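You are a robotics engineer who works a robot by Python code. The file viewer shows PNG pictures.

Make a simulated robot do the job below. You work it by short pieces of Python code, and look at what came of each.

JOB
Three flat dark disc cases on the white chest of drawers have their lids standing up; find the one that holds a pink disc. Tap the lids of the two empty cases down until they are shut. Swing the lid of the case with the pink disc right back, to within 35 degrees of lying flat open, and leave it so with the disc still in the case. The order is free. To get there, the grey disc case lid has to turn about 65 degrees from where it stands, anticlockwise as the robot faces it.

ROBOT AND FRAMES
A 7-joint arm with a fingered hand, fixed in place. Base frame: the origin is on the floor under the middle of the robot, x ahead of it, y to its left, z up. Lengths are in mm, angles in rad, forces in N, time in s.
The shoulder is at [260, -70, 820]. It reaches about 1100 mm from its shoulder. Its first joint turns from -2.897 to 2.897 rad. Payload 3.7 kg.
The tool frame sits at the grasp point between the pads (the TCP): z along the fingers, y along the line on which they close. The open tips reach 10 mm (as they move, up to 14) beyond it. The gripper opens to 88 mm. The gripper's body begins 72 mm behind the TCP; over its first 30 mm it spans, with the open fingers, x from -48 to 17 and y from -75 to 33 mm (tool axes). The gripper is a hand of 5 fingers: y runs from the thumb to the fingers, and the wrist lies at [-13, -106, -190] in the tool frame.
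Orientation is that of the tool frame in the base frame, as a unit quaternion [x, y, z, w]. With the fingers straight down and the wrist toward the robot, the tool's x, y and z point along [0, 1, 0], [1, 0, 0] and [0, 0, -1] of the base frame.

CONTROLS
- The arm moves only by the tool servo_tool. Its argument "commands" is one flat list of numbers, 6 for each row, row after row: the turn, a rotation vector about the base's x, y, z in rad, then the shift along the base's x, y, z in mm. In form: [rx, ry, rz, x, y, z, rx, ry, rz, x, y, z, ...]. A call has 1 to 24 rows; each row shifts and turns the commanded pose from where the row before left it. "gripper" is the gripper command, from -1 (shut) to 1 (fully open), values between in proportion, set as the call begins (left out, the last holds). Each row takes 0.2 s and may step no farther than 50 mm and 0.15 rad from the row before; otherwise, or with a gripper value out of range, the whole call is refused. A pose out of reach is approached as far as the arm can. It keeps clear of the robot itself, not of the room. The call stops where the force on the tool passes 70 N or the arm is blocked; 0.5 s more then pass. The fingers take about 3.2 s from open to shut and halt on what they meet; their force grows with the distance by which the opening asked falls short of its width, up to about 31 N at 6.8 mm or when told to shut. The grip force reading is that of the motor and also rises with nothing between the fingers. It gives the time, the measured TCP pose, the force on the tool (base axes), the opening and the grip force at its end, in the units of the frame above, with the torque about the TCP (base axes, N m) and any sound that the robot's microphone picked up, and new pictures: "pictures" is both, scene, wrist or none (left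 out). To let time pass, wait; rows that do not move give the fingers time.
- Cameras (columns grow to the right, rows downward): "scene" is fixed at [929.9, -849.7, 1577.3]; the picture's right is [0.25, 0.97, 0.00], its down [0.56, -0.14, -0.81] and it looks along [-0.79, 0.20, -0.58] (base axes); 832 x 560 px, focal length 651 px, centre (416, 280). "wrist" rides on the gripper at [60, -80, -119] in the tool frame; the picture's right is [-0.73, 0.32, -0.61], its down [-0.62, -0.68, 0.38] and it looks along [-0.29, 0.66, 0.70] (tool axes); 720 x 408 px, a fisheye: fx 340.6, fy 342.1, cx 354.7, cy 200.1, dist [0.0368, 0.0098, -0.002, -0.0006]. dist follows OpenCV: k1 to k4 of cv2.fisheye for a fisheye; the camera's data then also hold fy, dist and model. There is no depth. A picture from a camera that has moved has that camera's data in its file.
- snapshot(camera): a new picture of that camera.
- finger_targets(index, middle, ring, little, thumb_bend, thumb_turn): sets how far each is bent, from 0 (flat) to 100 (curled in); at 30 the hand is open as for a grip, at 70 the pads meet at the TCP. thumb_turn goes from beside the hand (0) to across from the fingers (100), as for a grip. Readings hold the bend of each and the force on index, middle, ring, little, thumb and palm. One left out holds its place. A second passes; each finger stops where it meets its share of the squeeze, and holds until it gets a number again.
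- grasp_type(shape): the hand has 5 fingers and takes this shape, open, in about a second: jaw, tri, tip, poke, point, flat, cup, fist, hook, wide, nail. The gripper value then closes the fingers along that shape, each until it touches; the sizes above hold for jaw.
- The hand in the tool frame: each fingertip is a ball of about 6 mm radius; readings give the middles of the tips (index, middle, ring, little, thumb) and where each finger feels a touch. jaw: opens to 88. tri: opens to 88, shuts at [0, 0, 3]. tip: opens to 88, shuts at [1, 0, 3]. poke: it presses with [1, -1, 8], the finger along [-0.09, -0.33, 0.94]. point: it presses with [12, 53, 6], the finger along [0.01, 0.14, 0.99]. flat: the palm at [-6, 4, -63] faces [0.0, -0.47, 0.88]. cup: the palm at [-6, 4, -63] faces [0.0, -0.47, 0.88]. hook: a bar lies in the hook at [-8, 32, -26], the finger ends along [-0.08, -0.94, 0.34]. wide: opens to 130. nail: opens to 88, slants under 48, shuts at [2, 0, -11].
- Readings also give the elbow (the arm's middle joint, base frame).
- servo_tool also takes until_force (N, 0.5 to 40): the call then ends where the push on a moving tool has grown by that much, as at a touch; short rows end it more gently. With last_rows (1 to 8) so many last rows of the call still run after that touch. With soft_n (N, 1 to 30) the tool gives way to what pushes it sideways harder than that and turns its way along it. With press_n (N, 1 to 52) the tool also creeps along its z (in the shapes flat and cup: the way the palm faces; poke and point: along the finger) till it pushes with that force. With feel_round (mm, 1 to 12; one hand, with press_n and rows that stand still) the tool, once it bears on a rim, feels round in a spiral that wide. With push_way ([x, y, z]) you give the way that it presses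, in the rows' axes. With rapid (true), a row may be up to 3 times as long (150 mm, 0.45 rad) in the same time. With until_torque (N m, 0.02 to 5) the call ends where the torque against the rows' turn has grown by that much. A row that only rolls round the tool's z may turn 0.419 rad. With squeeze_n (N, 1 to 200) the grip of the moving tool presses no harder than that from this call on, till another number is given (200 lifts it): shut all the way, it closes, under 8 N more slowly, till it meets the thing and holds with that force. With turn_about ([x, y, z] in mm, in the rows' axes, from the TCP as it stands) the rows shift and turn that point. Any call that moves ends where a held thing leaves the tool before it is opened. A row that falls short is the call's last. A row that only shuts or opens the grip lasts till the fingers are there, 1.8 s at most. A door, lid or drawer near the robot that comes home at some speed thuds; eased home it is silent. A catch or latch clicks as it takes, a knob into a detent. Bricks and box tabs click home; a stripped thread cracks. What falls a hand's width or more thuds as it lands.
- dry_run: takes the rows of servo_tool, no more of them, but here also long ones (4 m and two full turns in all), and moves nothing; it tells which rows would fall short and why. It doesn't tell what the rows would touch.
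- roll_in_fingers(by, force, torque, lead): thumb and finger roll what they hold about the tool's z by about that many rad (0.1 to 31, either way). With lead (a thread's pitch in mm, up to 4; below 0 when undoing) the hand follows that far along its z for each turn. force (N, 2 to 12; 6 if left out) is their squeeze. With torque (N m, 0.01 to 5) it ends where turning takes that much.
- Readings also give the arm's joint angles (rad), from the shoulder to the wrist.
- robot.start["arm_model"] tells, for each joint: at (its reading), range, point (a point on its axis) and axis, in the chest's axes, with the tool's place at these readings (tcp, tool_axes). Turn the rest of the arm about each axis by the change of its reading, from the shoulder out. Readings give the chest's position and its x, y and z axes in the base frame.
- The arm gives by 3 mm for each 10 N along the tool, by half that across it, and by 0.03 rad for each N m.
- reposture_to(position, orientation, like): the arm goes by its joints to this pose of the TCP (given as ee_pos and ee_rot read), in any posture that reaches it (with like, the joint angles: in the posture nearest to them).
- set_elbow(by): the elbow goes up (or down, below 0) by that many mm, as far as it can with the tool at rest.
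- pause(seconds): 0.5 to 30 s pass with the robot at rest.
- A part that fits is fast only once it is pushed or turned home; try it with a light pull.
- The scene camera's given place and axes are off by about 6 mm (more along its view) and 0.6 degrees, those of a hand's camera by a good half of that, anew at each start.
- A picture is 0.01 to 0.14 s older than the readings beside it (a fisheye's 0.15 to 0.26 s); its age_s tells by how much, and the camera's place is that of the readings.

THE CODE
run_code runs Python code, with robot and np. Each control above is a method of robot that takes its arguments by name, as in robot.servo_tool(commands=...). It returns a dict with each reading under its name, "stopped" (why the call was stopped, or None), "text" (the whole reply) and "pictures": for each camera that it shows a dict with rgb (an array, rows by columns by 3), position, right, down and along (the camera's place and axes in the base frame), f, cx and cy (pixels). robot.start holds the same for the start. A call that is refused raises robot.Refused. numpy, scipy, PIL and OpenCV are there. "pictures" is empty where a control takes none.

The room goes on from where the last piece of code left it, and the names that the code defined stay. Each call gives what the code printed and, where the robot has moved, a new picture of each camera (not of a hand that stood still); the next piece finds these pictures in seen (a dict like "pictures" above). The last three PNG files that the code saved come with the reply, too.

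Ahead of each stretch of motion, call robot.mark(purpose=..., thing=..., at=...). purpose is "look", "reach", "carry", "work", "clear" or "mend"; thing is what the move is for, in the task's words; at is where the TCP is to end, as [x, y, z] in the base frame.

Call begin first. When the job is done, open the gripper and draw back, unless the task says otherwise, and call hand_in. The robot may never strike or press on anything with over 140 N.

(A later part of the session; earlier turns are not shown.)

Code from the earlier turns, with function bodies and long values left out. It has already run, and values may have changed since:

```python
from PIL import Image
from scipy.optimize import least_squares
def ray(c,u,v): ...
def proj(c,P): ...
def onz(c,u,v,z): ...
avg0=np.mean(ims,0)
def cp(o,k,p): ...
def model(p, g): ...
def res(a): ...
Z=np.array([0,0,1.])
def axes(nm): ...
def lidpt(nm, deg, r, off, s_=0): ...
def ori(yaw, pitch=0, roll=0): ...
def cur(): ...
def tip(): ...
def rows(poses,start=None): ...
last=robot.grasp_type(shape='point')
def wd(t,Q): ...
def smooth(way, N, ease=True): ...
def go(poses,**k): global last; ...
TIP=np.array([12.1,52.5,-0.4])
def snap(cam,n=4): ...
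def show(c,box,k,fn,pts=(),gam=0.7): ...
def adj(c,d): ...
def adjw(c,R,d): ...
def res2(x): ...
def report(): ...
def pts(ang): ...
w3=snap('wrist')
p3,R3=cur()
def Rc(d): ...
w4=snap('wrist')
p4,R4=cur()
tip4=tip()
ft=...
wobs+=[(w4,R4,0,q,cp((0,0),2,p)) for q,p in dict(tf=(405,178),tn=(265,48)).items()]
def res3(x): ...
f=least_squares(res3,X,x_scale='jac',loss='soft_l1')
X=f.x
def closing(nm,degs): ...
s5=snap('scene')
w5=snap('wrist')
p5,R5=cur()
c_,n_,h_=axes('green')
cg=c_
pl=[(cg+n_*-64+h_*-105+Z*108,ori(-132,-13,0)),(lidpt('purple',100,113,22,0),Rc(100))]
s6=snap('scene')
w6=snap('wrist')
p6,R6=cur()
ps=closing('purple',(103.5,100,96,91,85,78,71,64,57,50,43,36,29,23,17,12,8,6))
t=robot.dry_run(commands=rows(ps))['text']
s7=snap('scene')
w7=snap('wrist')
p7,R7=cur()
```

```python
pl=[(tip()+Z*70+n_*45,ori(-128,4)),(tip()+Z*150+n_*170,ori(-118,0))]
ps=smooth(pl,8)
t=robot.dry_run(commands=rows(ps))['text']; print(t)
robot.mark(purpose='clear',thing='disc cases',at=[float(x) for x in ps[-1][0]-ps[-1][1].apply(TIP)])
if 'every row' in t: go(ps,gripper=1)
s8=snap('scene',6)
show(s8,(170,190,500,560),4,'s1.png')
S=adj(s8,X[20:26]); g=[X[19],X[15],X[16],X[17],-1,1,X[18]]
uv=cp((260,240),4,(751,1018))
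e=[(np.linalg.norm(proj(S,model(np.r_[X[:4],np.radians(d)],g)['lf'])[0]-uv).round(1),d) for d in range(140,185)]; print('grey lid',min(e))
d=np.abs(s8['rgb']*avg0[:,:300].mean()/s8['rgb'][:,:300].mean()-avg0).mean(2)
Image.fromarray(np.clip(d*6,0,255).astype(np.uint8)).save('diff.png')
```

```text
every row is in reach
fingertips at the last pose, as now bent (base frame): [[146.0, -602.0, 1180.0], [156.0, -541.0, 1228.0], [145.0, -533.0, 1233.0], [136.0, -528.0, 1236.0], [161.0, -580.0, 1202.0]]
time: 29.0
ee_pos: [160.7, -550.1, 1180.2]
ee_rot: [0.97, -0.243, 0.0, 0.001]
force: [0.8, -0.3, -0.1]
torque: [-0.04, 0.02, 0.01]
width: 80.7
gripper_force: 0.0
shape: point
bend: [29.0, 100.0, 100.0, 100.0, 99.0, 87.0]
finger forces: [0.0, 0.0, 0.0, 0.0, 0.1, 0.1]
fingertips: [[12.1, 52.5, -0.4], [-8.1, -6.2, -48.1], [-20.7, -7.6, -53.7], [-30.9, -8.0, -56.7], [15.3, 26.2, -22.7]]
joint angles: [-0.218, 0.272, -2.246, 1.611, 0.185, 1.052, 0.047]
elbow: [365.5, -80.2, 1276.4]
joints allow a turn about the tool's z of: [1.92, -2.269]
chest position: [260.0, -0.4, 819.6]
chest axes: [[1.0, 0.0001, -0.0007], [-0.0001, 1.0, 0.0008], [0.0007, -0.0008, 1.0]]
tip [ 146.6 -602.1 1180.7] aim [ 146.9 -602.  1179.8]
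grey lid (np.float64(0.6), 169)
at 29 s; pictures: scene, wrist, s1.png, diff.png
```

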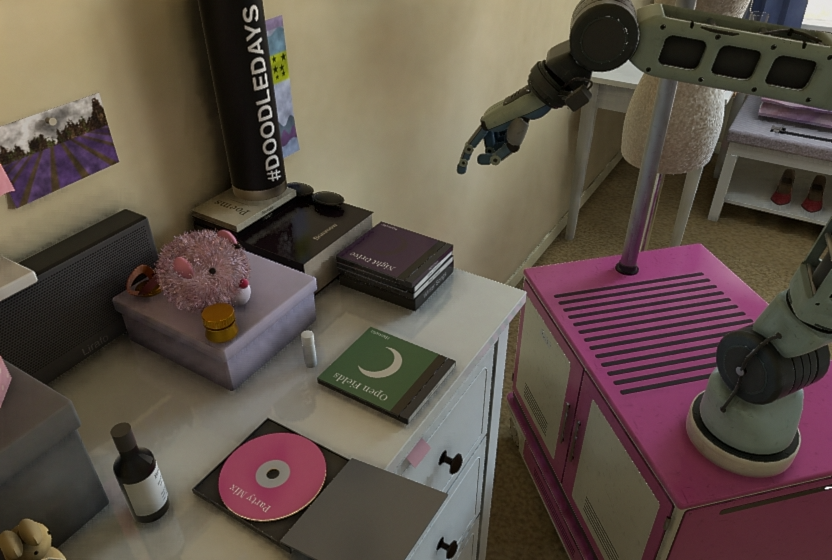

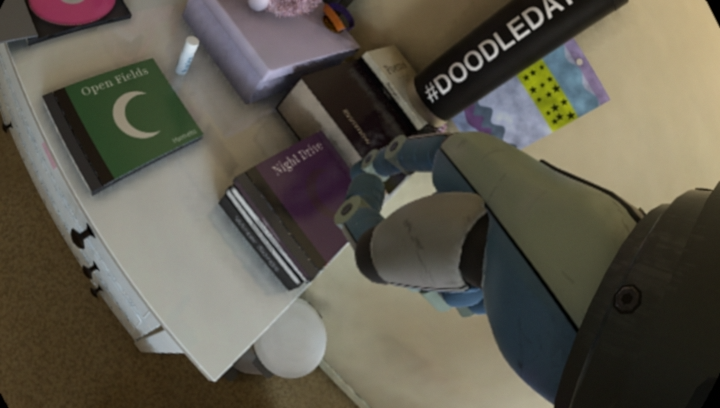

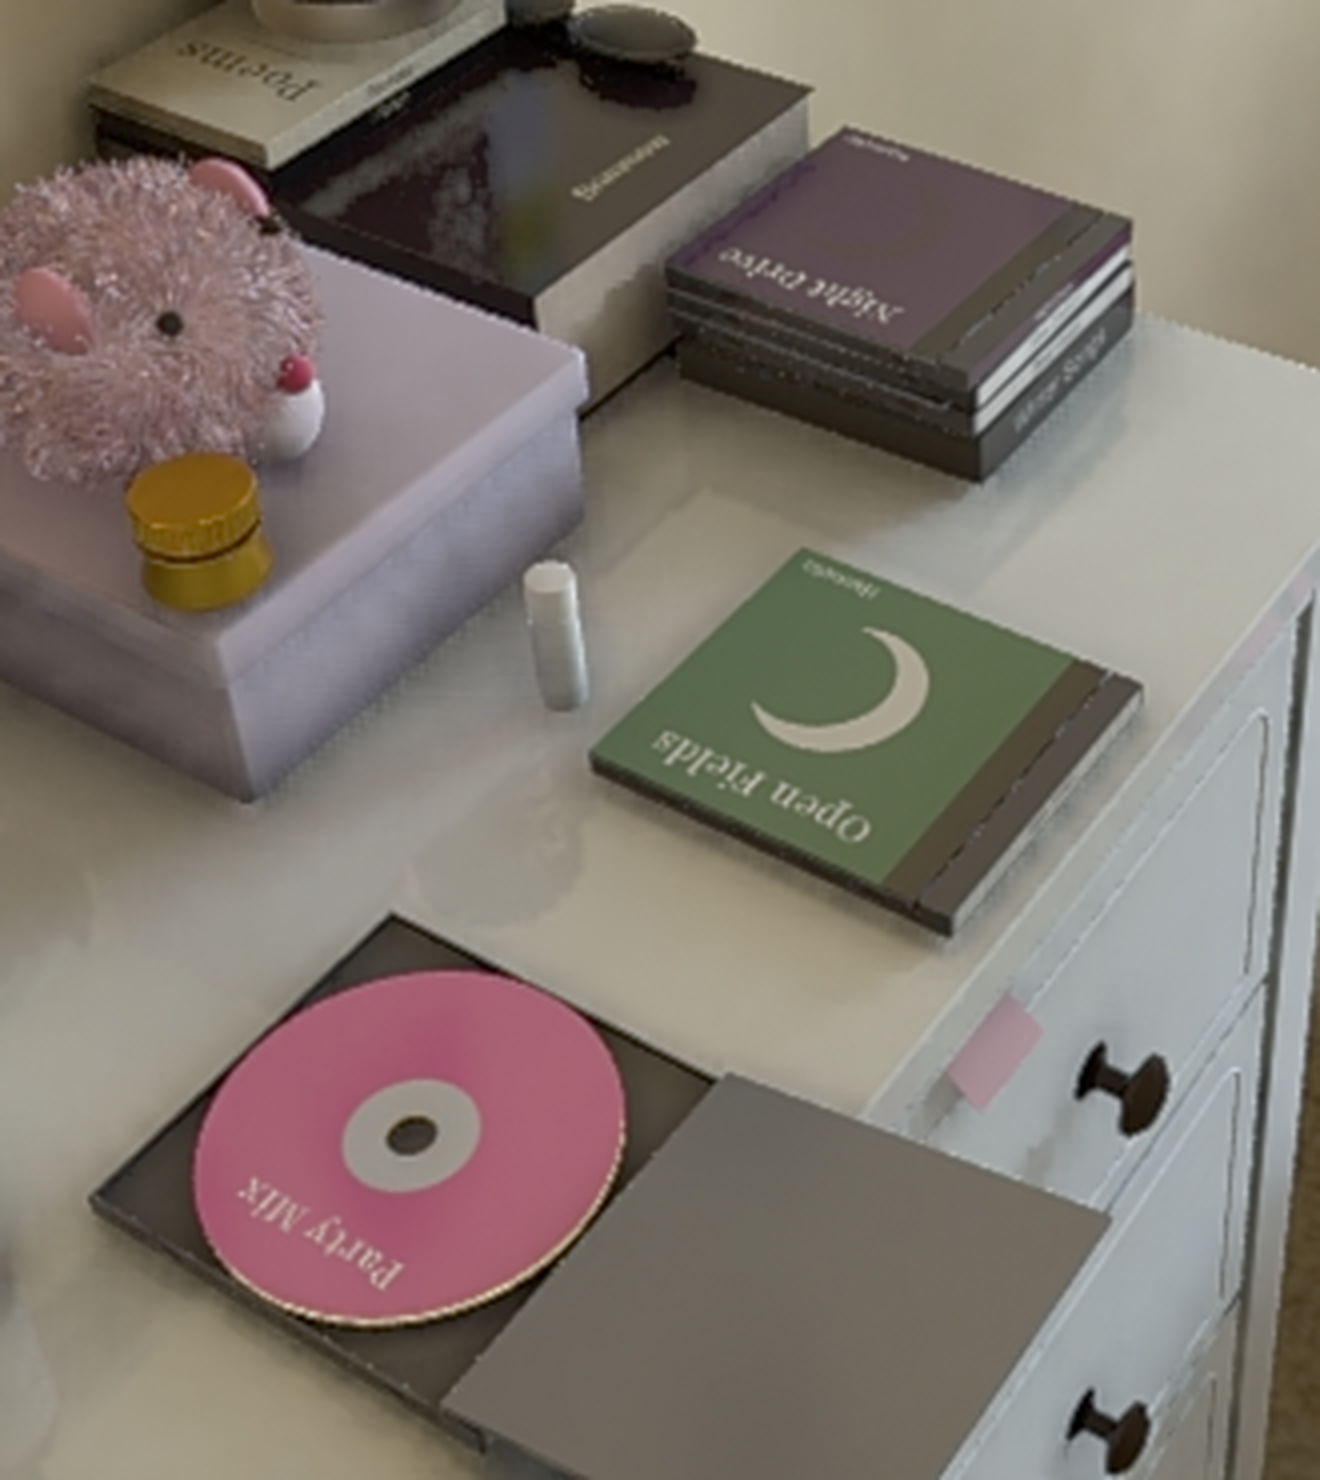

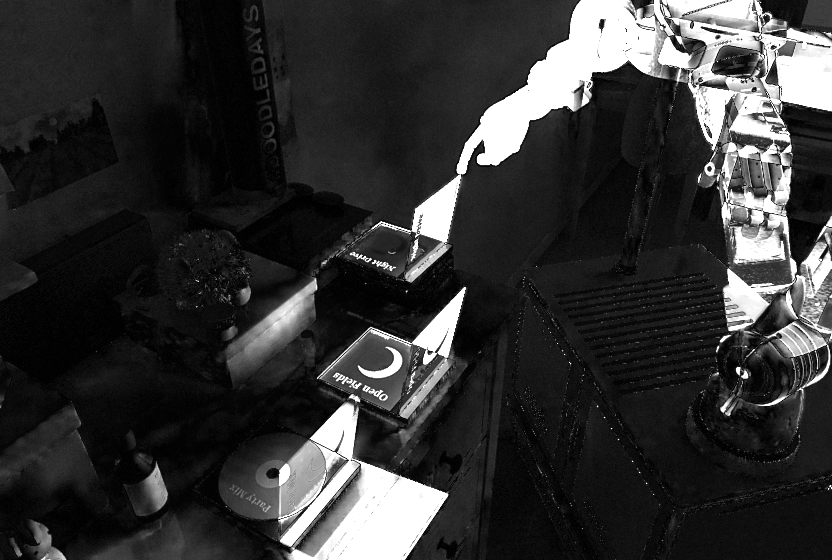

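Request:
hand_in()

```text
Handed in.
```

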